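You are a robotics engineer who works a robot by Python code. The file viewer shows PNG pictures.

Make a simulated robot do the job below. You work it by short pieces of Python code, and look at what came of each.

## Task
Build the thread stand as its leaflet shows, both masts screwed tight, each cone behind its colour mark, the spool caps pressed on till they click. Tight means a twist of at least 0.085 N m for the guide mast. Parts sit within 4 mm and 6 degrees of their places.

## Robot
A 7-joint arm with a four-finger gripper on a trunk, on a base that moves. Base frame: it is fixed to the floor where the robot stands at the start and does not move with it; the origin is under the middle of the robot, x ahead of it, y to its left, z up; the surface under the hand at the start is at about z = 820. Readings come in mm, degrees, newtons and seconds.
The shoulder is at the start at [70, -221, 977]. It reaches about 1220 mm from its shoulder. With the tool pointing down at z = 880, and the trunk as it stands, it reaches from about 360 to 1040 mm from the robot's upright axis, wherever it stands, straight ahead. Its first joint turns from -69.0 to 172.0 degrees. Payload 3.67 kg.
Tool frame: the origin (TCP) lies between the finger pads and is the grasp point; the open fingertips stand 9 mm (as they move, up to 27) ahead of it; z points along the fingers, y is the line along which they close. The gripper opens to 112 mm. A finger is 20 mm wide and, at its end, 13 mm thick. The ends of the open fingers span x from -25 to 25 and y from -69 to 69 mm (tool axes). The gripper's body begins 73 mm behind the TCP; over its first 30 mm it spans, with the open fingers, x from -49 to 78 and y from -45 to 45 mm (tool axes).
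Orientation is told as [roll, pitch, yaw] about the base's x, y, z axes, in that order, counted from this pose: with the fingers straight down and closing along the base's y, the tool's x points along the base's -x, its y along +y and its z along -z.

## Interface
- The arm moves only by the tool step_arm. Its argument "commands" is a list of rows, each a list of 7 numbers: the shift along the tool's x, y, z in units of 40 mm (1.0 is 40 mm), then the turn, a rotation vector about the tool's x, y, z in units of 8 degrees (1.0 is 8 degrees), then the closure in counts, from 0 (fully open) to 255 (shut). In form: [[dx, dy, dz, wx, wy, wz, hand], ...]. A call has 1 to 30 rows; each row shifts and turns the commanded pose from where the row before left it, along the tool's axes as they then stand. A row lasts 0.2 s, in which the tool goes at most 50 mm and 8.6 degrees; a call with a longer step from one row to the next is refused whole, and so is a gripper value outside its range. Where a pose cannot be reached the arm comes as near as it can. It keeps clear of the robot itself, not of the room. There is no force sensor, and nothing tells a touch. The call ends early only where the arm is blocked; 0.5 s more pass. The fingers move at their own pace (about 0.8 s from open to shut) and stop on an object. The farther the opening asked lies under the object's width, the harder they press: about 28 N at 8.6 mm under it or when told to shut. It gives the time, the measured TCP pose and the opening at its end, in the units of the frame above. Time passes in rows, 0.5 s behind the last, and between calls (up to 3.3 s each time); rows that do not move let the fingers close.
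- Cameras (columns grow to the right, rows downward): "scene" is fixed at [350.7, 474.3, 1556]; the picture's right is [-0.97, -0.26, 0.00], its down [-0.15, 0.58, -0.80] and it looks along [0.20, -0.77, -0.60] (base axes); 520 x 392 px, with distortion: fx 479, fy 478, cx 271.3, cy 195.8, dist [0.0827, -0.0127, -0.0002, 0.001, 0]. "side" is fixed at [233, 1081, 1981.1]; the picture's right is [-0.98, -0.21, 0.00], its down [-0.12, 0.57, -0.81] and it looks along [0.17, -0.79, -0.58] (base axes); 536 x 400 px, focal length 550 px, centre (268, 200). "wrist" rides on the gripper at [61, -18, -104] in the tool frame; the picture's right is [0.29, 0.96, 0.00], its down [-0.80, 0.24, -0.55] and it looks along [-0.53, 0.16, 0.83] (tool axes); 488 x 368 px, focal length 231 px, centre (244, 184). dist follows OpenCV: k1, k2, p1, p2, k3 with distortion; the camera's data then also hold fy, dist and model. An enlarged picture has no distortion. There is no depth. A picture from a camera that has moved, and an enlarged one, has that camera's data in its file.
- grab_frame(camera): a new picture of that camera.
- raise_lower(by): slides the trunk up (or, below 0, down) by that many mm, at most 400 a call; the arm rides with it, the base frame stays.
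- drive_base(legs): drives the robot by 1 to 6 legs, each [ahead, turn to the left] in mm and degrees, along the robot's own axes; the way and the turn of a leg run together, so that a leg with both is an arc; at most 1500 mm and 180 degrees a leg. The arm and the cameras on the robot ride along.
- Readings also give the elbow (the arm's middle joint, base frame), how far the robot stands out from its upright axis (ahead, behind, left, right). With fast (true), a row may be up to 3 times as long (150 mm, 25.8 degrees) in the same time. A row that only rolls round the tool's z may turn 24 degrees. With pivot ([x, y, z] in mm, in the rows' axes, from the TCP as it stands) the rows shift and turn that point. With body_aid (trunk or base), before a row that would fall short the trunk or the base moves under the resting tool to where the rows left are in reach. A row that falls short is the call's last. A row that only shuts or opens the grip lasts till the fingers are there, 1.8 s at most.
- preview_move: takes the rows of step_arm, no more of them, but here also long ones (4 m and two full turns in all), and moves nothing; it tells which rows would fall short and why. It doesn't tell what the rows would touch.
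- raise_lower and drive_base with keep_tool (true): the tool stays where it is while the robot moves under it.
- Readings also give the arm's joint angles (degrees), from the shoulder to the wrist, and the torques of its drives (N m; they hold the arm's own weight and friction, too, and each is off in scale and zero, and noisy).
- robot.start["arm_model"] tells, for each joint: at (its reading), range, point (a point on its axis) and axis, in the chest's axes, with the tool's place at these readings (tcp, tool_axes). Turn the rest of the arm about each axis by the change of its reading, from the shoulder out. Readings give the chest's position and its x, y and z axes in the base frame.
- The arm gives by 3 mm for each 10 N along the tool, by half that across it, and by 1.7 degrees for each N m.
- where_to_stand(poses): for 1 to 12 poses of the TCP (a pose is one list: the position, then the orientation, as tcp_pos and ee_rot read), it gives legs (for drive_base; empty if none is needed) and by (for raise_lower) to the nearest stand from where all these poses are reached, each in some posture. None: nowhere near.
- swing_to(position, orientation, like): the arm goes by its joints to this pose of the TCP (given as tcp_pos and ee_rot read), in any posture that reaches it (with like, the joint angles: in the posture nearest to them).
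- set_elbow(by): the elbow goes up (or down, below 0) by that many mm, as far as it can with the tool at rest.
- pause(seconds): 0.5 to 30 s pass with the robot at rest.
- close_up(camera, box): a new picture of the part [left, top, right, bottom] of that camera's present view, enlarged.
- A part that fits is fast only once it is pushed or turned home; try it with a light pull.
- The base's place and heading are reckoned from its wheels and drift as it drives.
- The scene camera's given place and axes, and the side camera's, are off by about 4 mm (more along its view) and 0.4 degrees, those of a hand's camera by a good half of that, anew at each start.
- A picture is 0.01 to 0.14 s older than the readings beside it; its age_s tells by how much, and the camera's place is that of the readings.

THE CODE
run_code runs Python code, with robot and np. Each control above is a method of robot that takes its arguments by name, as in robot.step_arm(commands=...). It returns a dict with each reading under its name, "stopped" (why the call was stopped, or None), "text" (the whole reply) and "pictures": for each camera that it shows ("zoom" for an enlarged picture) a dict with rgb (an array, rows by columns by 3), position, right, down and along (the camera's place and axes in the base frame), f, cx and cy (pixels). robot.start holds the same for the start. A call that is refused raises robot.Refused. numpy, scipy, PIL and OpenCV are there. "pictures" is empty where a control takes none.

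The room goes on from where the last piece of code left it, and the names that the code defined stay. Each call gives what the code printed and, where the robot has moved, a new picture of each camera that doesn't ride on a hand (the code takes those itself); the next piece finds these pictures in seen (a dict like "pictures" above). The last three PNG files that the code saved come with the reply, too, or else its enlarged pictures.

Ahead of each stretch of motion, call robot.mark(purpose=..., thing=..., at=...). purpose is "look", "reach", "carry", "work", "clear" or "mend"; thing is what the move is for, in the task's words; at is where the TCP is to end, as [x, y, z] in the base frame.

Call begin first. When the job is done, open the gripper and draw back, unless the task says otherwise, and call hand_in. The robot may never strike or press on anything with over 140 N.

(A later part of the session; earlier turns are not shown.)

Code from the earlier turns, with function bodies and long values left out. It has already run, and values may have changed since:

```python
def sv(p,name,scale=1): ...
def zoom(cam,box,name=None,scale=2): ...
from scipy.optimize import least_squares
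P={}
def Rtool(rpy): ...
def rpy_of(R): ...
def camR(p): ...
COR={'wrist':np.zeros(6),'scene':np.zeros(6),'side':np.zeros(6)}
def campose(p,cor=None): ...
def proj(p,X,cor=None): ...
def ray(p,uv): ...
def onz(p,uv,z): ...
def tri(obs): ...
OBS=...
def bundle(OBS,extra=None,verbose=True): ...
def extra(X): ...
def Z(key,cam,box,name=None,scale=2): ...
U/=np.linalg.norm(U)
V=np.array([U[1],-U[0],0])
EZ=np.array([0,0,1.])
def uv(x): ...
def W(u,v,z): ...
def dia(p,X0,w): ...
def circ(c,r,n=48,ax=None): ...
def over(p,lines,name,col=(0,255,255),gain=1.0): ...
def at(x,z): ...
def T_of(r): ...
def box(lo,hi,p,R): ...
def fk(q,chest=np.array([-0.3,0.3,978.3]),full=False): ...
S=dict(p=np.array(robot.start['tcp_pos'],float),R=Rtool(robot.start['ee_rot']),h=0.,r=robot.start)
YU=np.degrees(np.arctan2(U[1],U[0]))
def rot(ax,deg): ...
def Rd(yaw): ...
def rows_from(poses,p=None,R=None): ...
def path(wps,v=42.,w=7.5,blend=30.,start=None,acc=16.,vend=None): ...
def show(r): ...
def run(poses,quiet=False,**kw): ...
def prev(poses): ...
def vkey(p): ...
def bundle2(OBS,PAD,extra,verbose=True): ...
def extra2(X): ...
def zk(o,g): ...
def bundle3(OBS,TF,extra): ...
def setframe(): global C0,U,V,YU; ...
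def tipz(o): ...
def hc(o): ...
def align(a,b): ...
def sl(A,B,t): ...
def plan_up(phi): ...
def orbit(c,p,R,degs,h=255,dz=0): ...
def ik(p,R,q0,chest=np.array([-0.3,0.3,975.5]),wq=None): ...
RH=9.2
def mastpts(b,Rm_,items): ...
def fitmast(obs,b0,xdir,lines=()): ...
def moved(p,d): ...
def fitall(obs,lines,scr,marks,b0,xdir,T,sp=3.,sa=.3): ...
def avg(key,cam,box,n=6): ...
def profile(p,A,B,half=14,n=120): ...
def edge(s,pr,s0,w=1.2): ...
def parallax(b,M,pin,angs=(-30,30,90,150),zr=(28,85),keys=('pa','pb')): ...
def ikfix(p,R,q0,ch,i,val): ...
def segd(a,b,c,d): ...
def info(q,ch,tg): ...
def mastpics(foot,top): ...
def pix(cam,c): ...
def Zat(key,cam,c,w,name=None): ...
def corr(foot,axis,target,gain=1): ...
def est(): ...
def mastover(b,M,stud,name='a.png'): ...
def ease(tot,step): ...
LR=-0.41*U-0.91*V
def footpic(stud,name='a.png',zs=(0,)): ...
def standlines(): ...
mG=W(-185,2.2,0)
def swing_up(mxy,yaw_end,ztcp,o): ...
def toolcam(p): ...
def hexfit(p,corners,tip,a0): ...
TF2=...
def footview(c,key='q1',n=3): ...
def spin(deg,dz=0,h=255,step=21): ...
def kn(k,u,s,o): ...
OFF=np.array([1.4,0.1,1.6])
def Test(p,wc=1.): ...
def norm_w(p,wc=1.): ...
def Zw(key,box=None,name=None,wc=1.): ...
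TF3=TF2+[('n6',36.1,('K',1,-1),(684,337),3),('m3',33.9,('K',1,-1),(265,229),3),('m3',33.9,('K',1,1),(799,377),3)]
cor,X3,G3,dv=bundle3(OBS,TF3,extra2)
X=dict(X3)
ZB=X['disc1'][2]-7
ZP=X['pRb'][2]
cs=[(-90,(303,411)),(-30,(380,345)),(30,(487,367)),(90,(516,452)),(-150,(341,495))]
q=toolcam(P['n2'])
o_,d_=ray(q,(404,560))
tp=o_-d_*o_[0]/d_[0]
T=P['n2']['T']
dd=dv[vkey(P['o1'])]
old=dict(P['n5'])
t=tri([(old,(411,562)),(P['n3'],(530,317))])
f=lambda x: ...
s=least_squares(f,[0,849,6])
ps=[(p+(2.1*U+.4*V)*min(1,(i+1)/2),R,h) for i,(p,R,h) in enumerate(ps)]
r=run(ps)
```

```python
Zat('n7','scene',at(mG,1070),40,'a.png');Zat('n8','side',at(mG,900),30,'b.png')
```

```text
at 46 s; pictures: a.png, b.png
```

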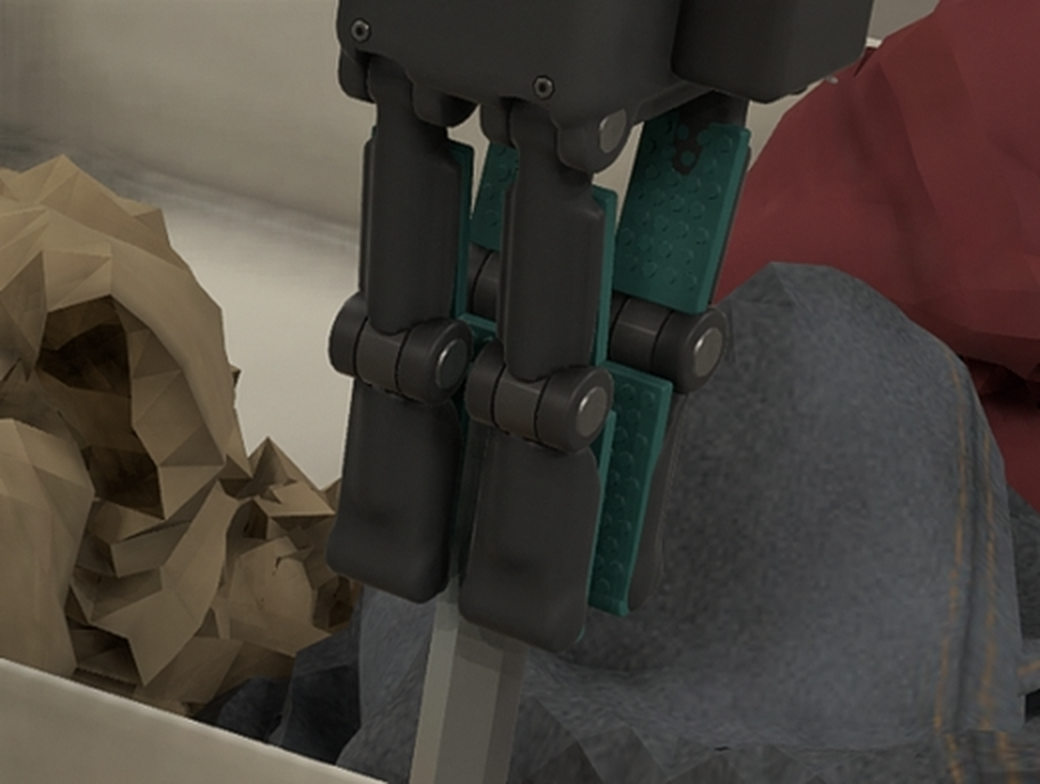

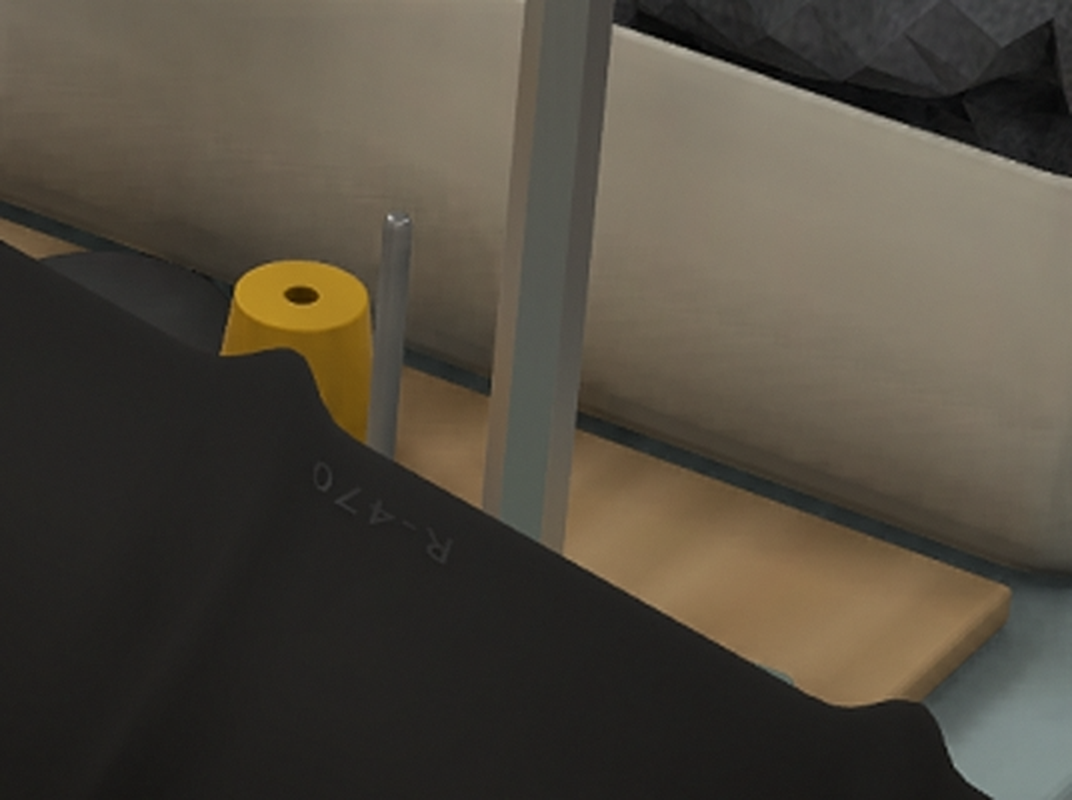

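```python
ps=spin(-65,0);prev(ps)
robot.mark(purpose='work',thing='guide mast',at=[float(v) for v in ps[-1][0]])
r=run(ps);print(uv(np.array(r['elbow'])))
Zw('n2',[180,120,340,240],'a.png',0);Zw('n4',[206,55,287,116],'b.png',0)
```

```text
every row is in reach
t 47.9 uvz [-184.92    2.02 1056.2 ] rpy [-0.1, 0.0, 84.2] open 12.1 err [1.2  0.63 2.6 ] aerr [-0.01 -0.1   0.2 ] 
 q [108.8, -1.1, -113.0, 115.1, 62.6, -101.9, 155.1] tq [38.51, -6.31, -14.1, -8.17, 0.25, 0.2, 0.21] chest z 982.5 stop None
[ 284.07   24.54 1162.5 ]
at 48 s; pictures: scene, side, a.png, b.png
```

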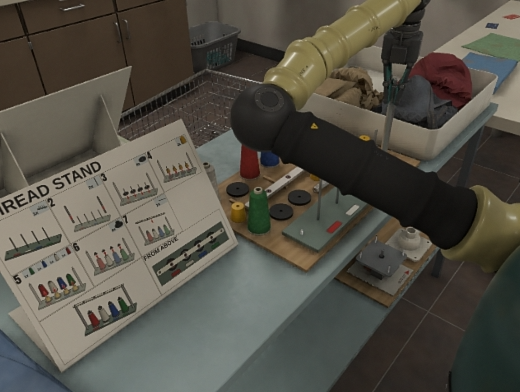

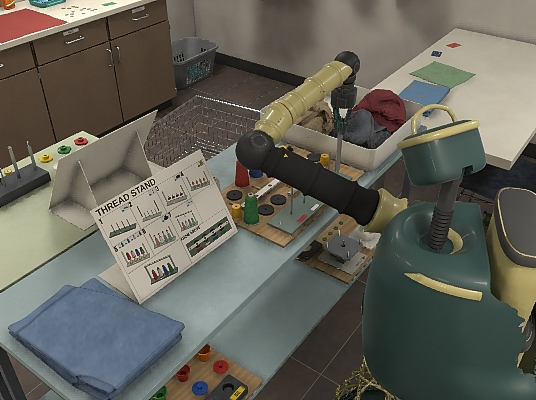

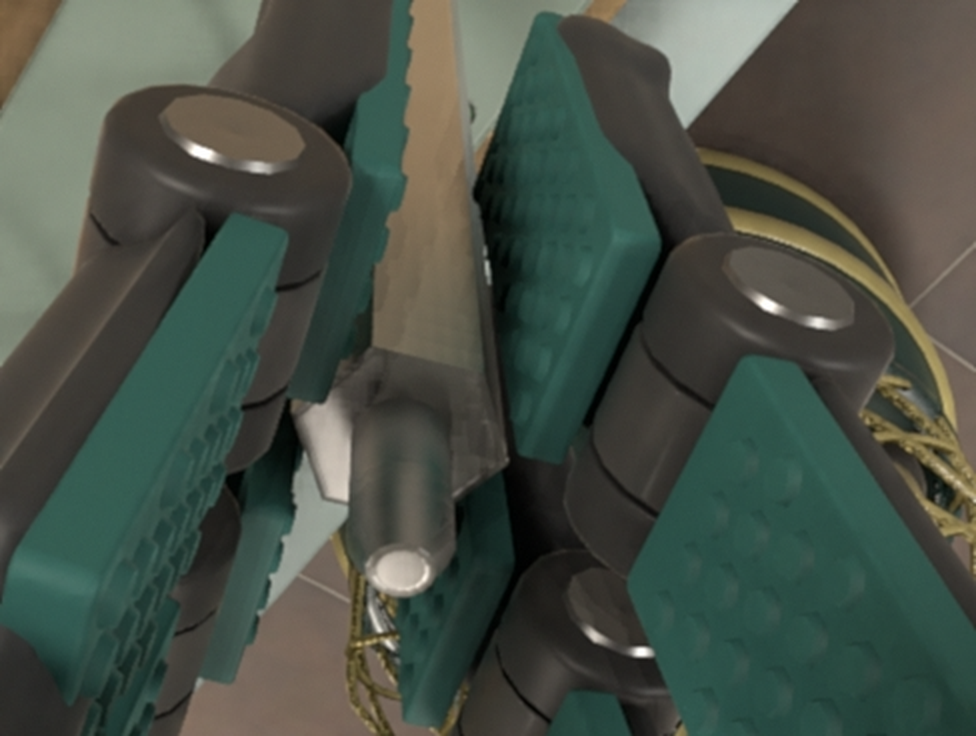

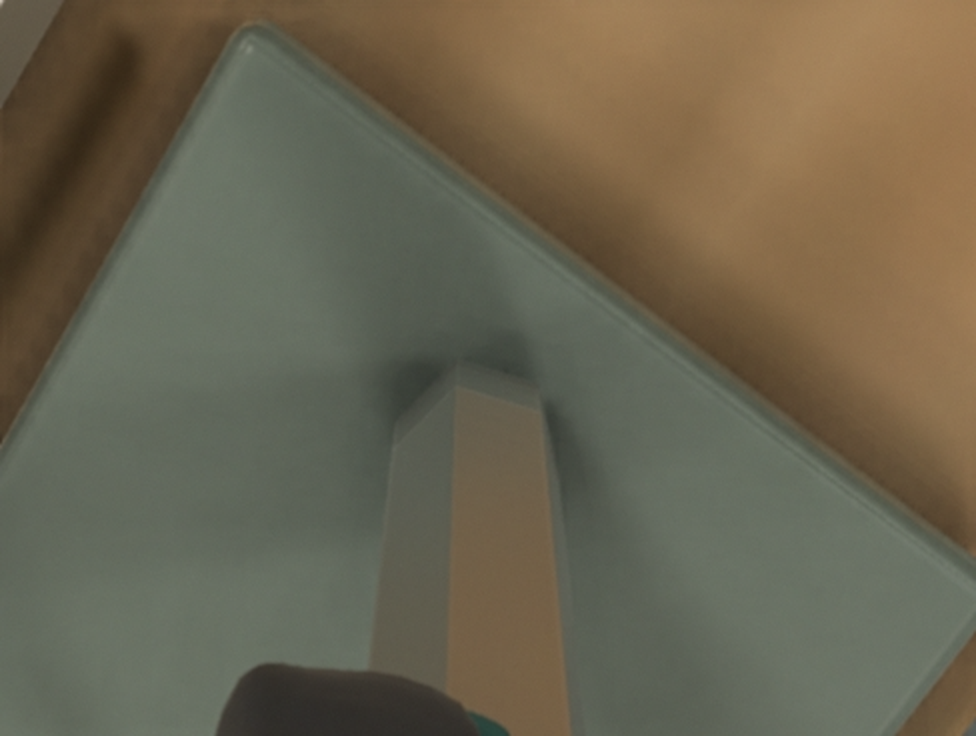

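```python
def unwind(deg,dz=0,o=30):
    ps=spin(deg,dz,hc(o),step=23)
    return [(S['p'],S['R'],hc(o))]+ps
ps=unwind(360,0.6);print(len(ps));prev(ps)
robot.mark(purpose='work',thing='guide mast',at=[float(v) for v in ps[-1][0]])
r=run(ps);print(uv(np.array(r['elbow'])))
footview(mG,'v1');over(P['v0'],[],'a.png',gain=1.6);over(P['v1'],[],'b.png',gain=1.6);Zw('n2',[180,120,340,240],'c.png')
```

```text
19
every row is in reach
t 52.3 uvz [-186.19    3.36 1054.1 ] rpy [0.0, -0.3, 84.2] open 29.6 err [-0.06  1.96 -0.1 ] aerr [ 0.3  -0.03  0.2 ] 
 q [169.8, 1.4, -63.0, 115.0, 10.0, -59.6, -152.1] tq [18.51, -20.62, -2.09, -16.37, -0.09, 0.1, 0.36] chest z 982.0 stop None
[ 104.88 -313.6  1491.7 ]
at 52 s; pictures: scene, side, a.png, b.png, c.png
```

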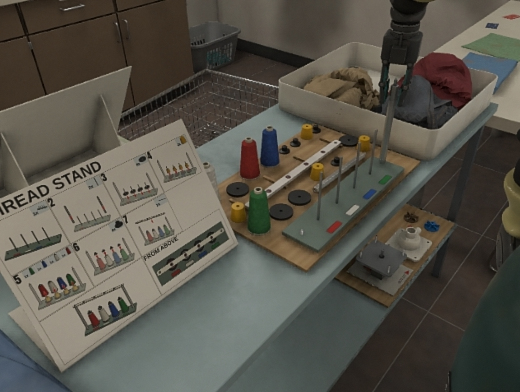

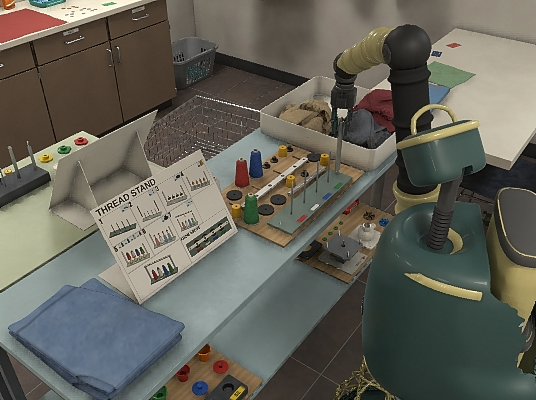

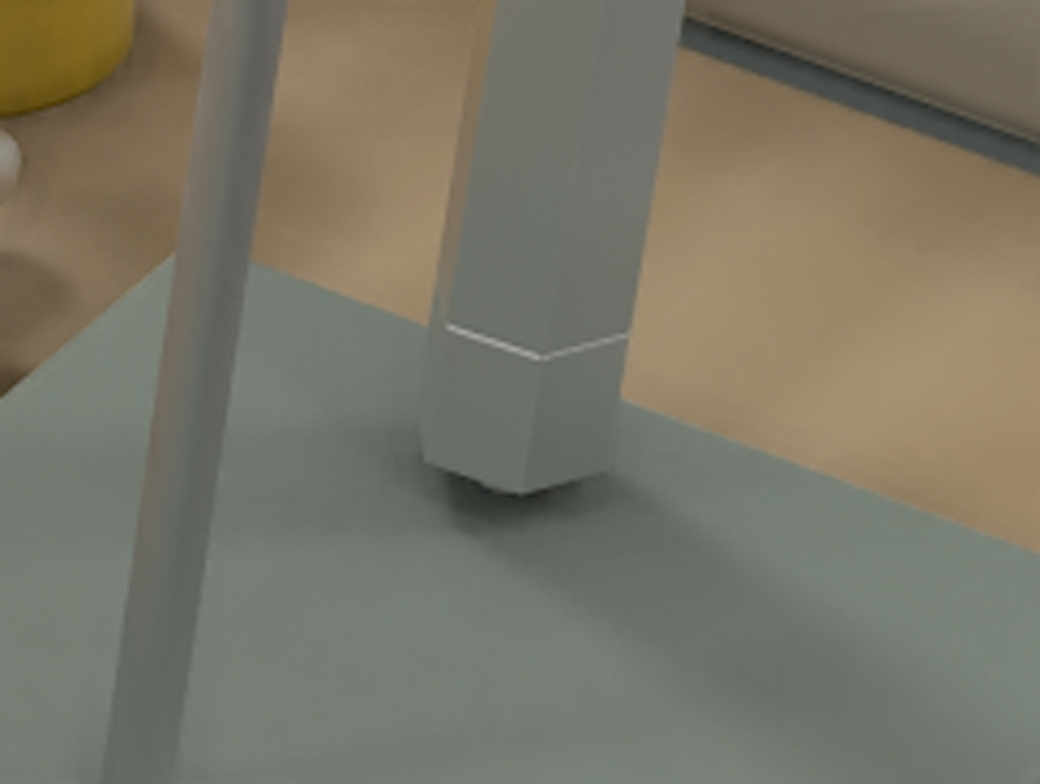

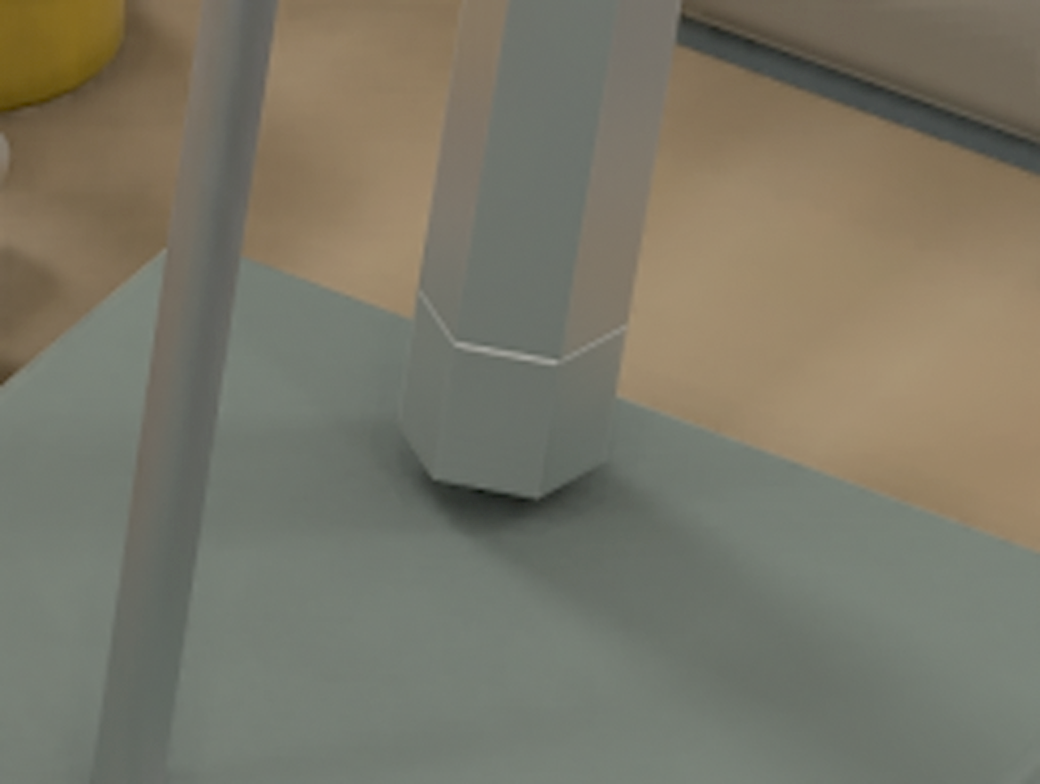

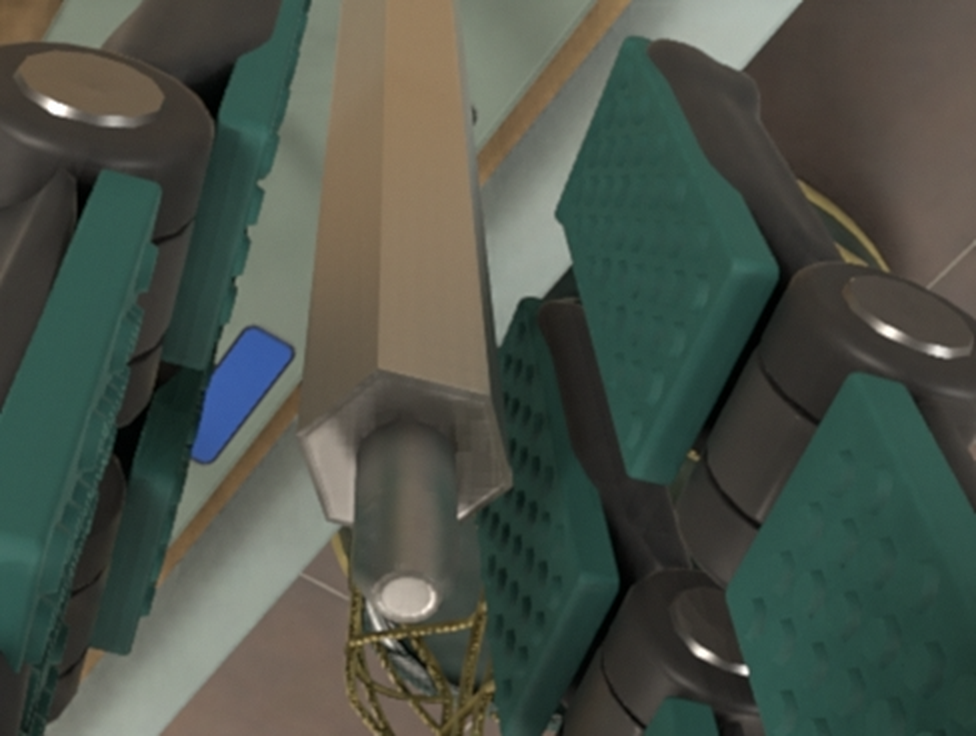

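```python
def footfit(p,pts,c,a0):
    f=lambda x:np.concatenate([proj(p,mastpts(np.array([c[0]+x[0]*LR[0],c[1]+x[0]*LR[1],x[1]]),rot(EZ,x[2]),[(a,z,RH-.1)]))[0]-u for a,z,u in pts])
    s=least_squares(f,[0,849,a0]);print('lat',s.x[0],'gap',s.x[1]-ZP,'ang',s.x[2],np.round(s.fun));return s.x
mG=W(-185,2.0,0)
footfit(P['v0'],[(30,13.6,(446,326)),(90,13.6,(541,358)),(150,13.6,(630,335)),(30,0,(425,460)),(90,0,(521,493)),(150,0,(609,470))],mG,6)
footfit(P['v1'],[(-30,13.6,(419,291)),(30,13.6,(456,344)),(90,13.6,(559,362)),(150,13.6,(627,327)),(30,0,(435,480)),(90,0,(539,499)),(150,0,(607,462))],mG,20)
hexfit(P['n2'],[(-90,(299,433)),(-30,(379,370)),(30,(488,394)),(90,(511,483)),(-150,(329,517))],(405,597),0)
```

```text
lat -0.3792700069874964 gap 4.25919651041977 ang 9.106571104458961 [-1. -0.  1.  1.  1.  0. -1. -0. -0. -0.  0. -1.]
lat -0.3832192859395379 gap 3.261765440699264 ang 25.1362725720249 [-2. -2. -2.  1.  2.  2.  2.  1. -2. -1.  0. -1.  0. -1.]
mast in tool x,y,z,turn [ -2.22   1.02 -11.86  -0.74] [-1.  1. -1. -2.  1.  1.  0.  1. -1.  3.  2. -4.]
at 52 s; pictures: none, as the robot has not moved
```

```python
def stroke(deg,dz):
    return [(S['p'],S['R'],255)]+spin(deg,dz,255,step=23)
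for i in range(2):
    robot.mark(purpose='work',thing='guide mast',at=[float(v) for v in S['p']-EZ])
    r=run(stroke(-360,-1.0))
    r=run(unwind(360,0))
footview(mG,'v1');over(P['v1'],[],'b.png',gain=1.6);Zw('n2',[180,120,340,240],'c.png')
```

```text
t 56.8 uvz [-186.09    2.11 1054.1 ] rpy [0.2, 0.2, 84.1] open 11.9 err [0.04 0.71 0.9 ] aerr [-0.18  0.22  0.1 ] 
 q [107.1, -0.5, -114.2, 115.2, 63.4, -103.2, 154.4] tq [39.63, -6.12, -15.37, -8.01, -0.03, -0.02, 0.18] chest z 982.2 stop None
t 61.3 uvz [-185.52    2.4  1052.7 ] rpy [0.0, -0.3, 84.1] open 29.8 err [ 0.61  1.   -0.5 ] aerr [ 0.3  -0.03  0.1 ] 
 q [169.6, 1.5, -63.1, 115.2, 10.2, -59.4, -152.1] tq [18.46, -20.82, -2.37, -16.4, 0.05, -0.04, 0.29] chest z 982.4 stop None
t 66.0 uvz [-186.73    3.38 1053.1 ] rpy [0.0, 0.0, 83.8] open 12.2 err [-0.6   1.98  0.9 ] aerr [ 0.  -0.  -0.2] 
 q [106.7, -0.4, -114.2, 115.4, 63.8, -103.4, 154.3] tq [40.8, -5.61, -15.78, -8.74, 0.16, 0.33, 0.18] chest z 982.7 stop None
t 70.5 uvz [-186.62    2.89 1052.7 ] rpy [-0.1, -0.4, 84.1] open 29.5 err [-0.49  1.49  0.5 ] aerr [ 0.39 -0.14  0.1 ] 
 q [169.9, 1.5, -62.9, 115.3, 9.9, -59.3, -151.7] tq [18.38, -20.81, -1.98, -16.3, -0.09, 0.15, 0.29] chest z 981.1 stop None
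at 70 s; pictures: scene, side, b.png, c.png
```

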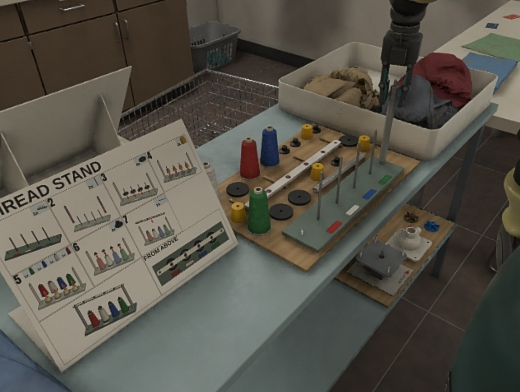

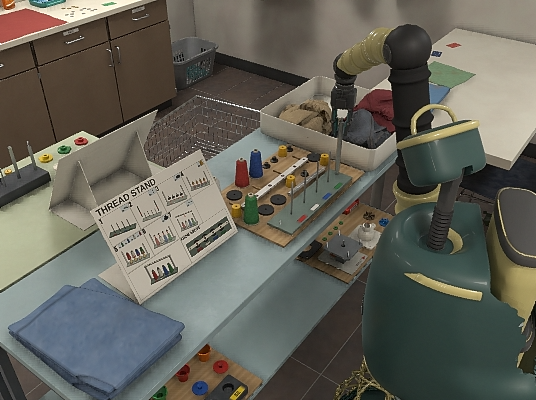

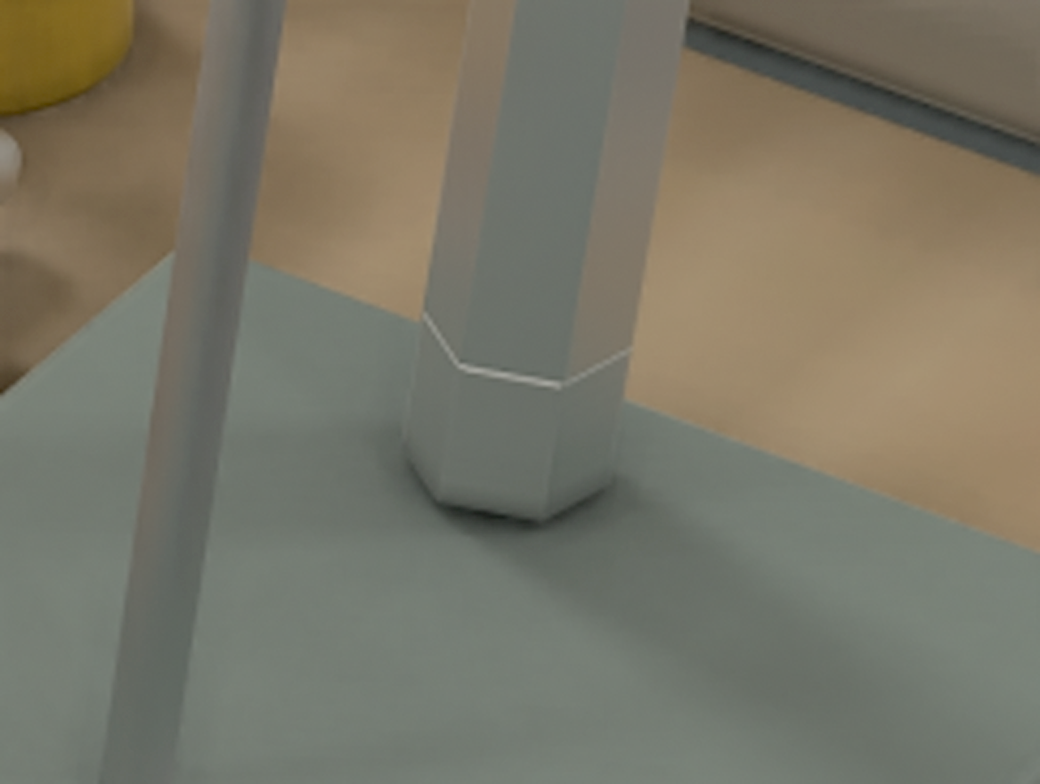

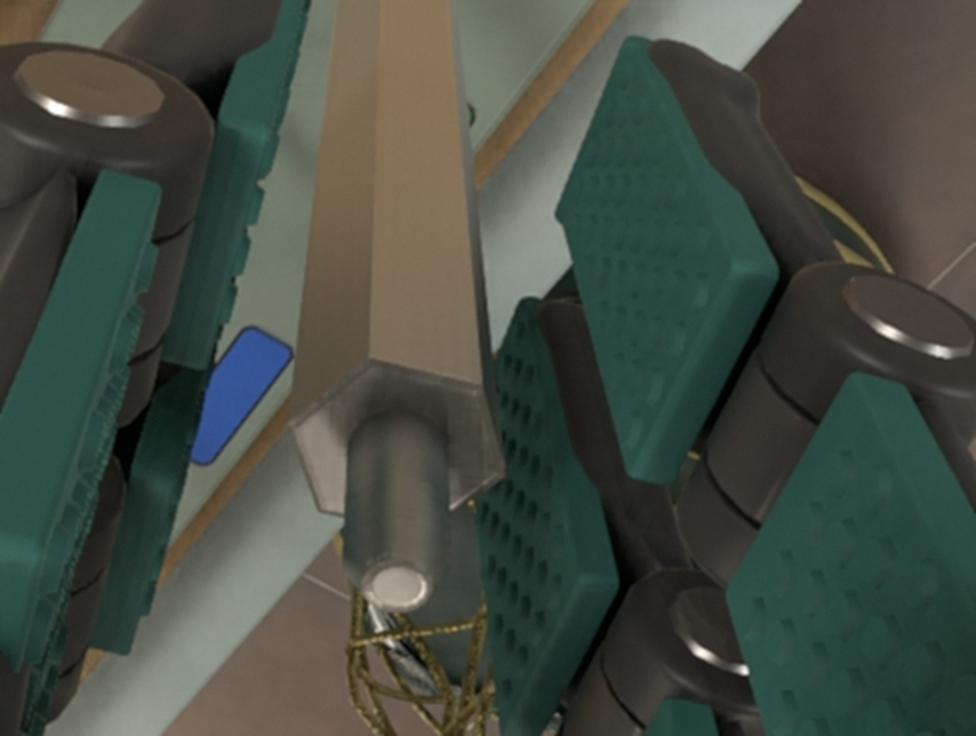

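```python
footfit(P['v1'],[(-30,13.6,(425,313)),(30,13.6,(462,367)),(90,13.6,(564,385)),(150,13.6,(632,349)),(30,0,(441,503)),(90,0,(544,521)),(150,0,(613,485))],mG,20)
robot.mark(purpose='work',thing='guide mast',at=[float(v) for v in S['p']-EZ])
r=run(stroke(-250,-0.7))
def tq7(r): return r['joint torques'][6]
tot=250
while tot<360 and abs(tq7(r)-0.2)<0.11 and r['opening']<12.6:
    r=run(spin(-28,-0.08,255,step=23)[:],quiet=True);tot+=28;print(tot,tq7(r),r['opening'],r['joint angles'][6],r['ee_rot'])
Zw('n2',[180,120,340,240],'a.png',0);Zw('n4',[206,55,287,116],'b.png',0)
```

```text
lat -0.4099324264192383 gap 1.3479879519883298 ang 25.04126406578923 [-2. -1. -2.  1.  3.  2.  3.  1. -2. -2.  1. -0. -0. -1.]
t 74.4 uvz [-185.41    2.9  1051.9 ] rpy [-0.1, 0.3, -166.4] open 12.2 err [0.72 1.5  0.4 ] aerr [ 0.17 -0.27 -0.4 ] 
 q [113.8, -3.0, -108.7, 115.4, 60.0, -96.5, 48.3] tq [40.14, -8.17, -16.25, -9.02, -0.4, 0.12, 0.19] chest z 981.7 stop None
278 0.23 12.2 75.5 [0.0, 0.3, 166.2]
306 0.24 12.2 103.5 [-0.2, 0.1, 138.0]
334 0.1 12.2 131.4 [-0.3, 0.0, 110.1]
362 0.28 12.2 157.0 [-0.1, 0.0, 82.3]
at 79 s; pictures: scene, side, a.png, b.png
```

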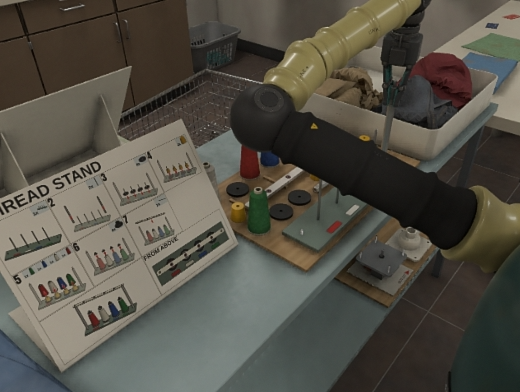

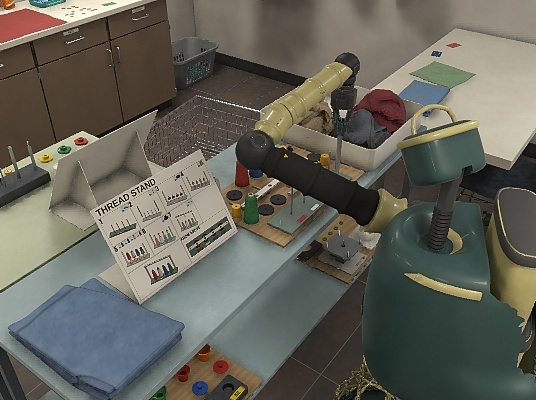

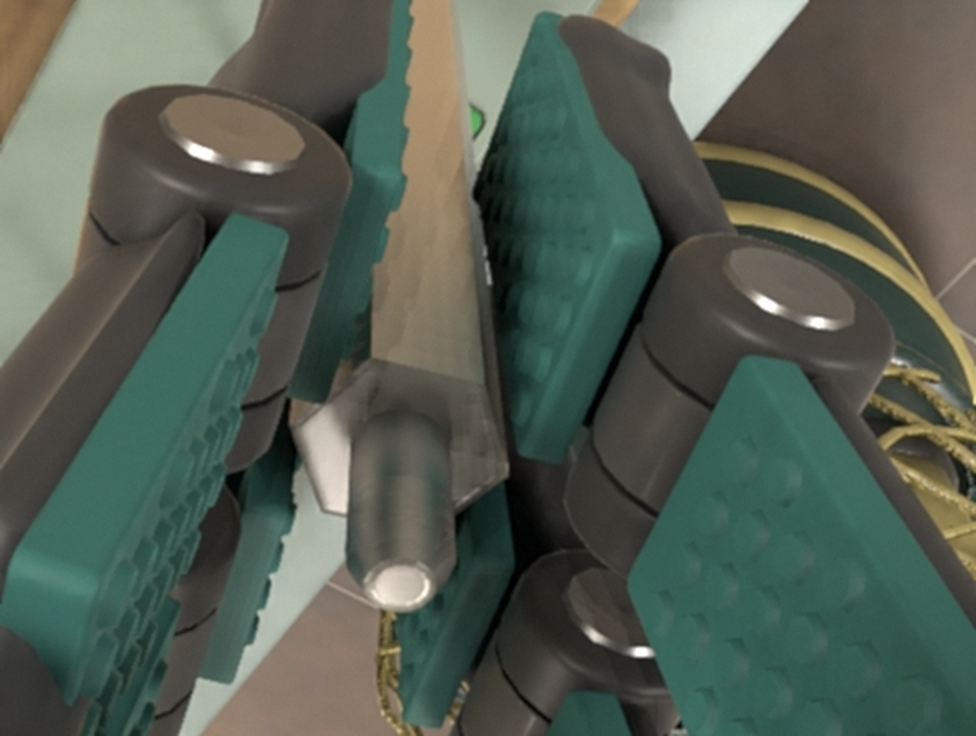

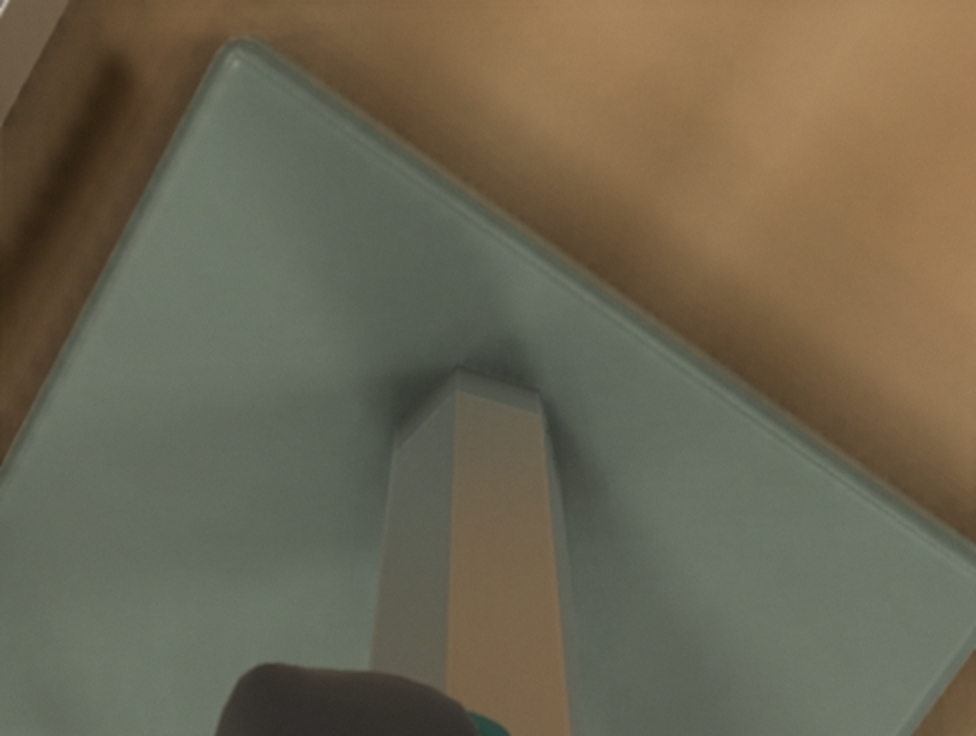

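```python
robot.mark(purpose='work',thing='guide mast',at=[float(v) for v in S['p']])
r=run(unwind(360,0));footview(mG,'v1');over(P['v1'],[],'a.png',gain=1.6)
r=run(stroke(-45,-0.1));footview(mG,'v2');over(P['v2'],[],'b.png',gain=1.6);Zw('n2',[180,120,340,240],'c.png',0)
```

```text
t 83.8 uvz [-185.48    1.51 1052.1 ] rpy [0.2, -0.2, 81.9] open 29.4 err [0.65 0.11 0.92] aerr [ 0.23  0.17 -0.1 ] 
 q [169.6, 1.3, -63.1, 115.3, 9.9, -59.4, -149.7] tq [18.08, -21.05, -2.23, -15.77, -0.07, 0.06, 0.29] chest z 982.1 stop None
t 85.7 uvz [-186.26    2.95 1052.1 ] rpy [0.0, 0.0, 36.7] open 13.1 err [-0.13  1.55  1.02] aerr [ 0.  -0.  -0.3] 
 q [155.8, -4.1, -74.0, 115.4, 27.3, -64.1, -121.8] tq [24.74, -15.67, -8.05, -14.13, -0.51, -0.38, 0.23] chest z 982.5 stop None
at 86 s; pictures: scene, side, a.png, b.png, c.png
```

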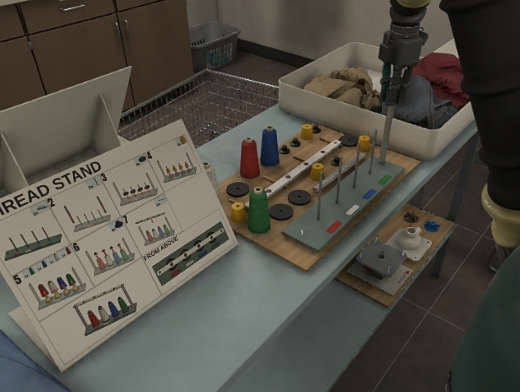

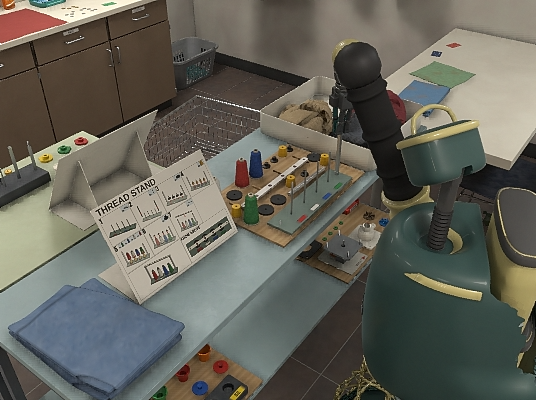

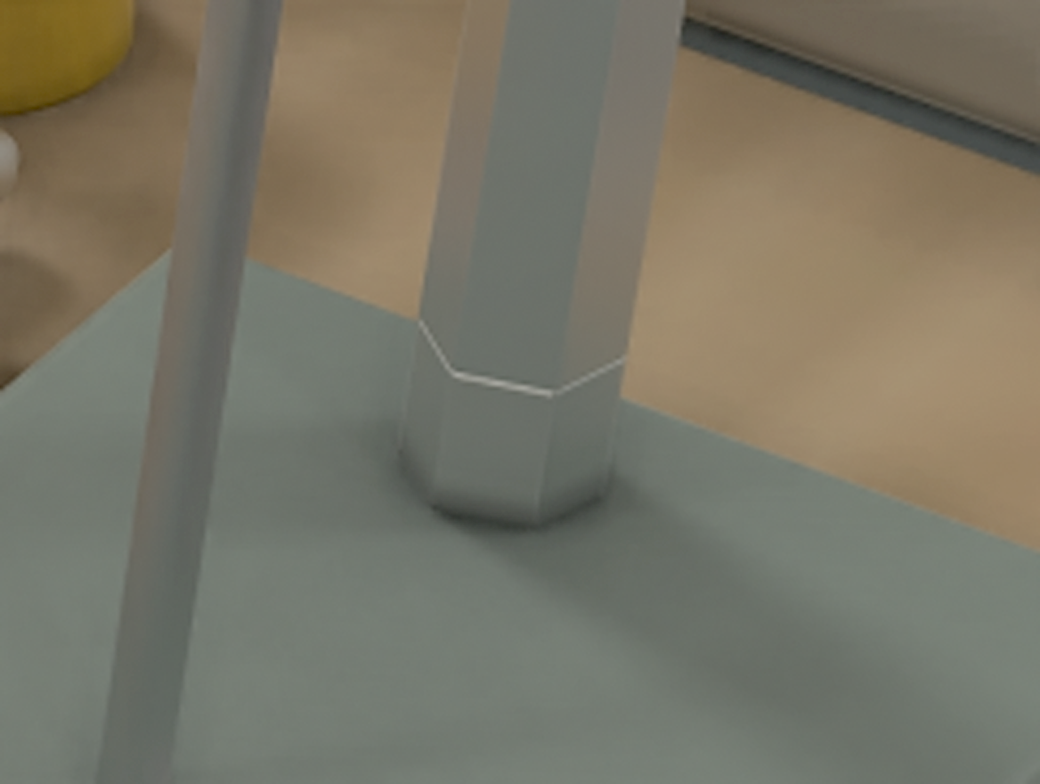

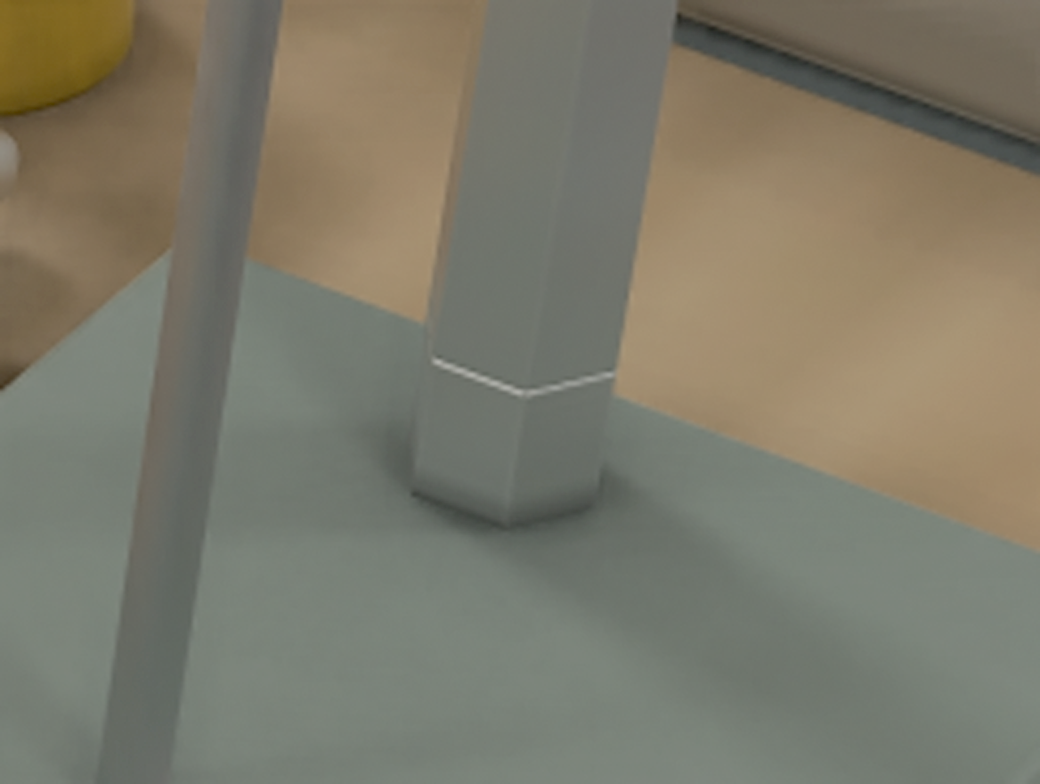

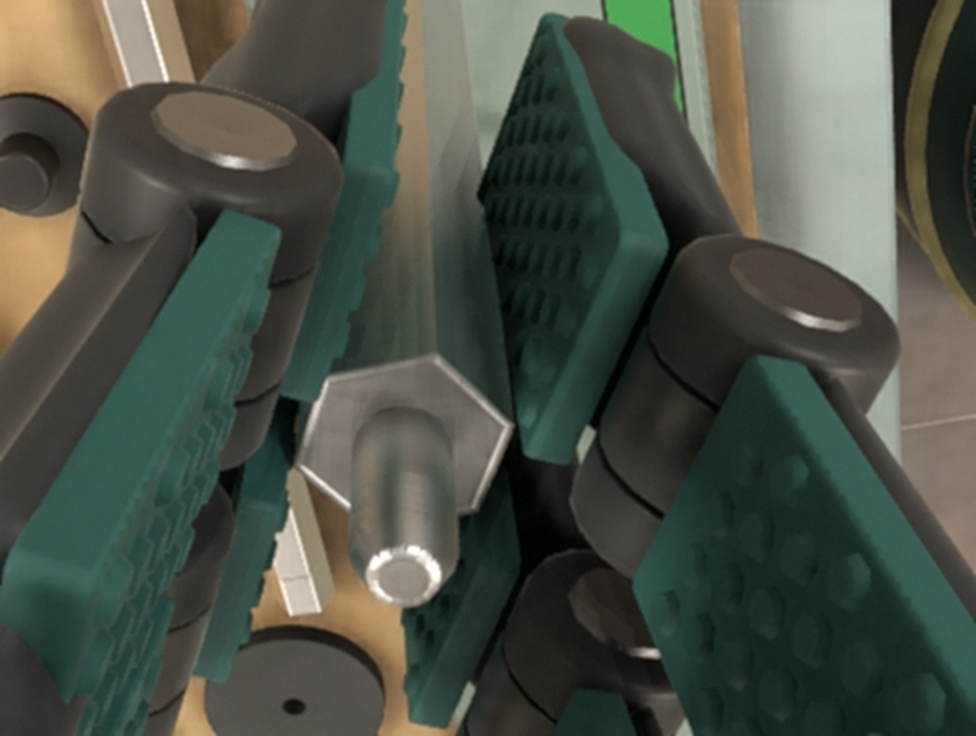

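```python
robot.mark(purpose='work',thing='guide mast',at=[float(v) for v in S['p']])
r=run(spin(-48,0,255,step=14));footview(mG,'v3');over(P['v3'],[],'b.png',gain=1.6);Zw('n2',[180,120,340,240],'c.png',0)
```

```text
t 87.2 uvz [-185.1    -2.06 1052.8 ] rpy [1.5, 1.6, -10.3] open 16.6 err [ 1.03 -3.45  1.72] aerr [1.77 1.3  0.68] 
 q [144.2, -5.8, -83.3, 114.6, 37.0, -72.8, -85.5] tq [28.31, -13.23, -7.51, -17.12, 3.18, 1.92, 0.72] chest z 982.9 stop None
at 87 s; pictures: scene, side, b.png, c.png
```

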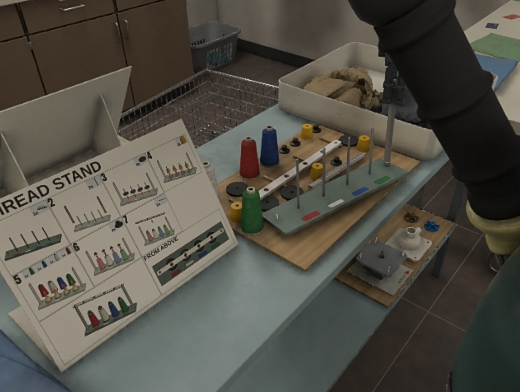

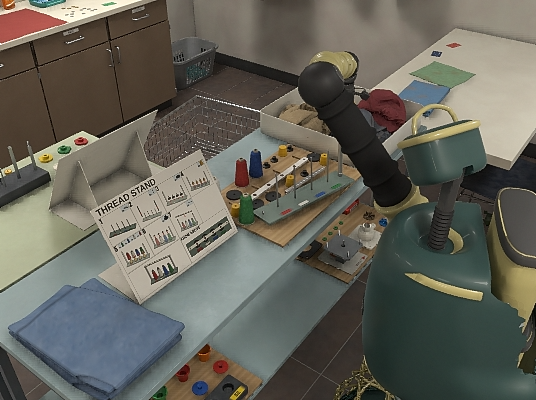

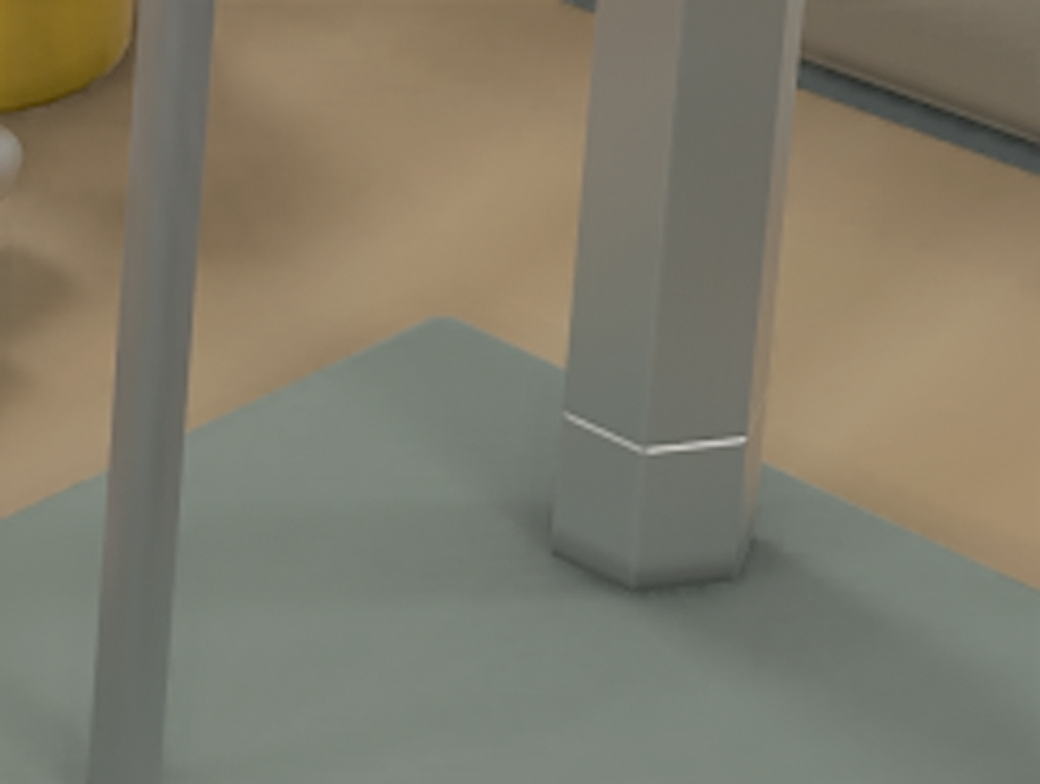

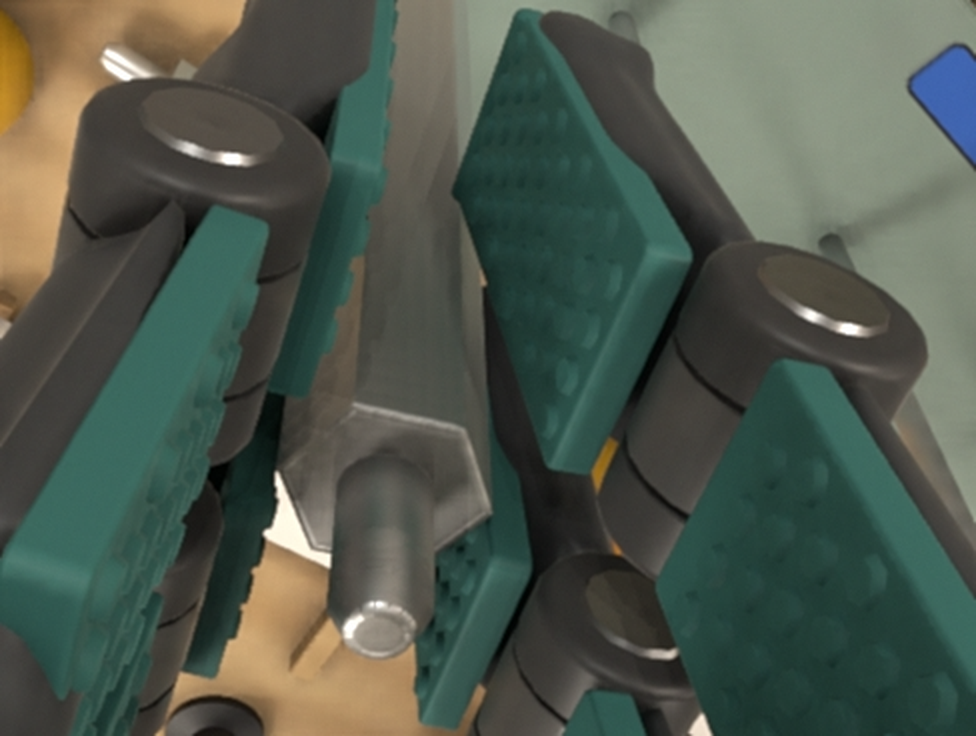

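```python
Z('u1','scene',[210,120,430,286],'a.png');Z('u2','scene',[215,160,335,250],'b.png');Zw('u3',None,'c.png',0)
```

```text
at 87 s; pictures: a.png, b.png, c.png
```

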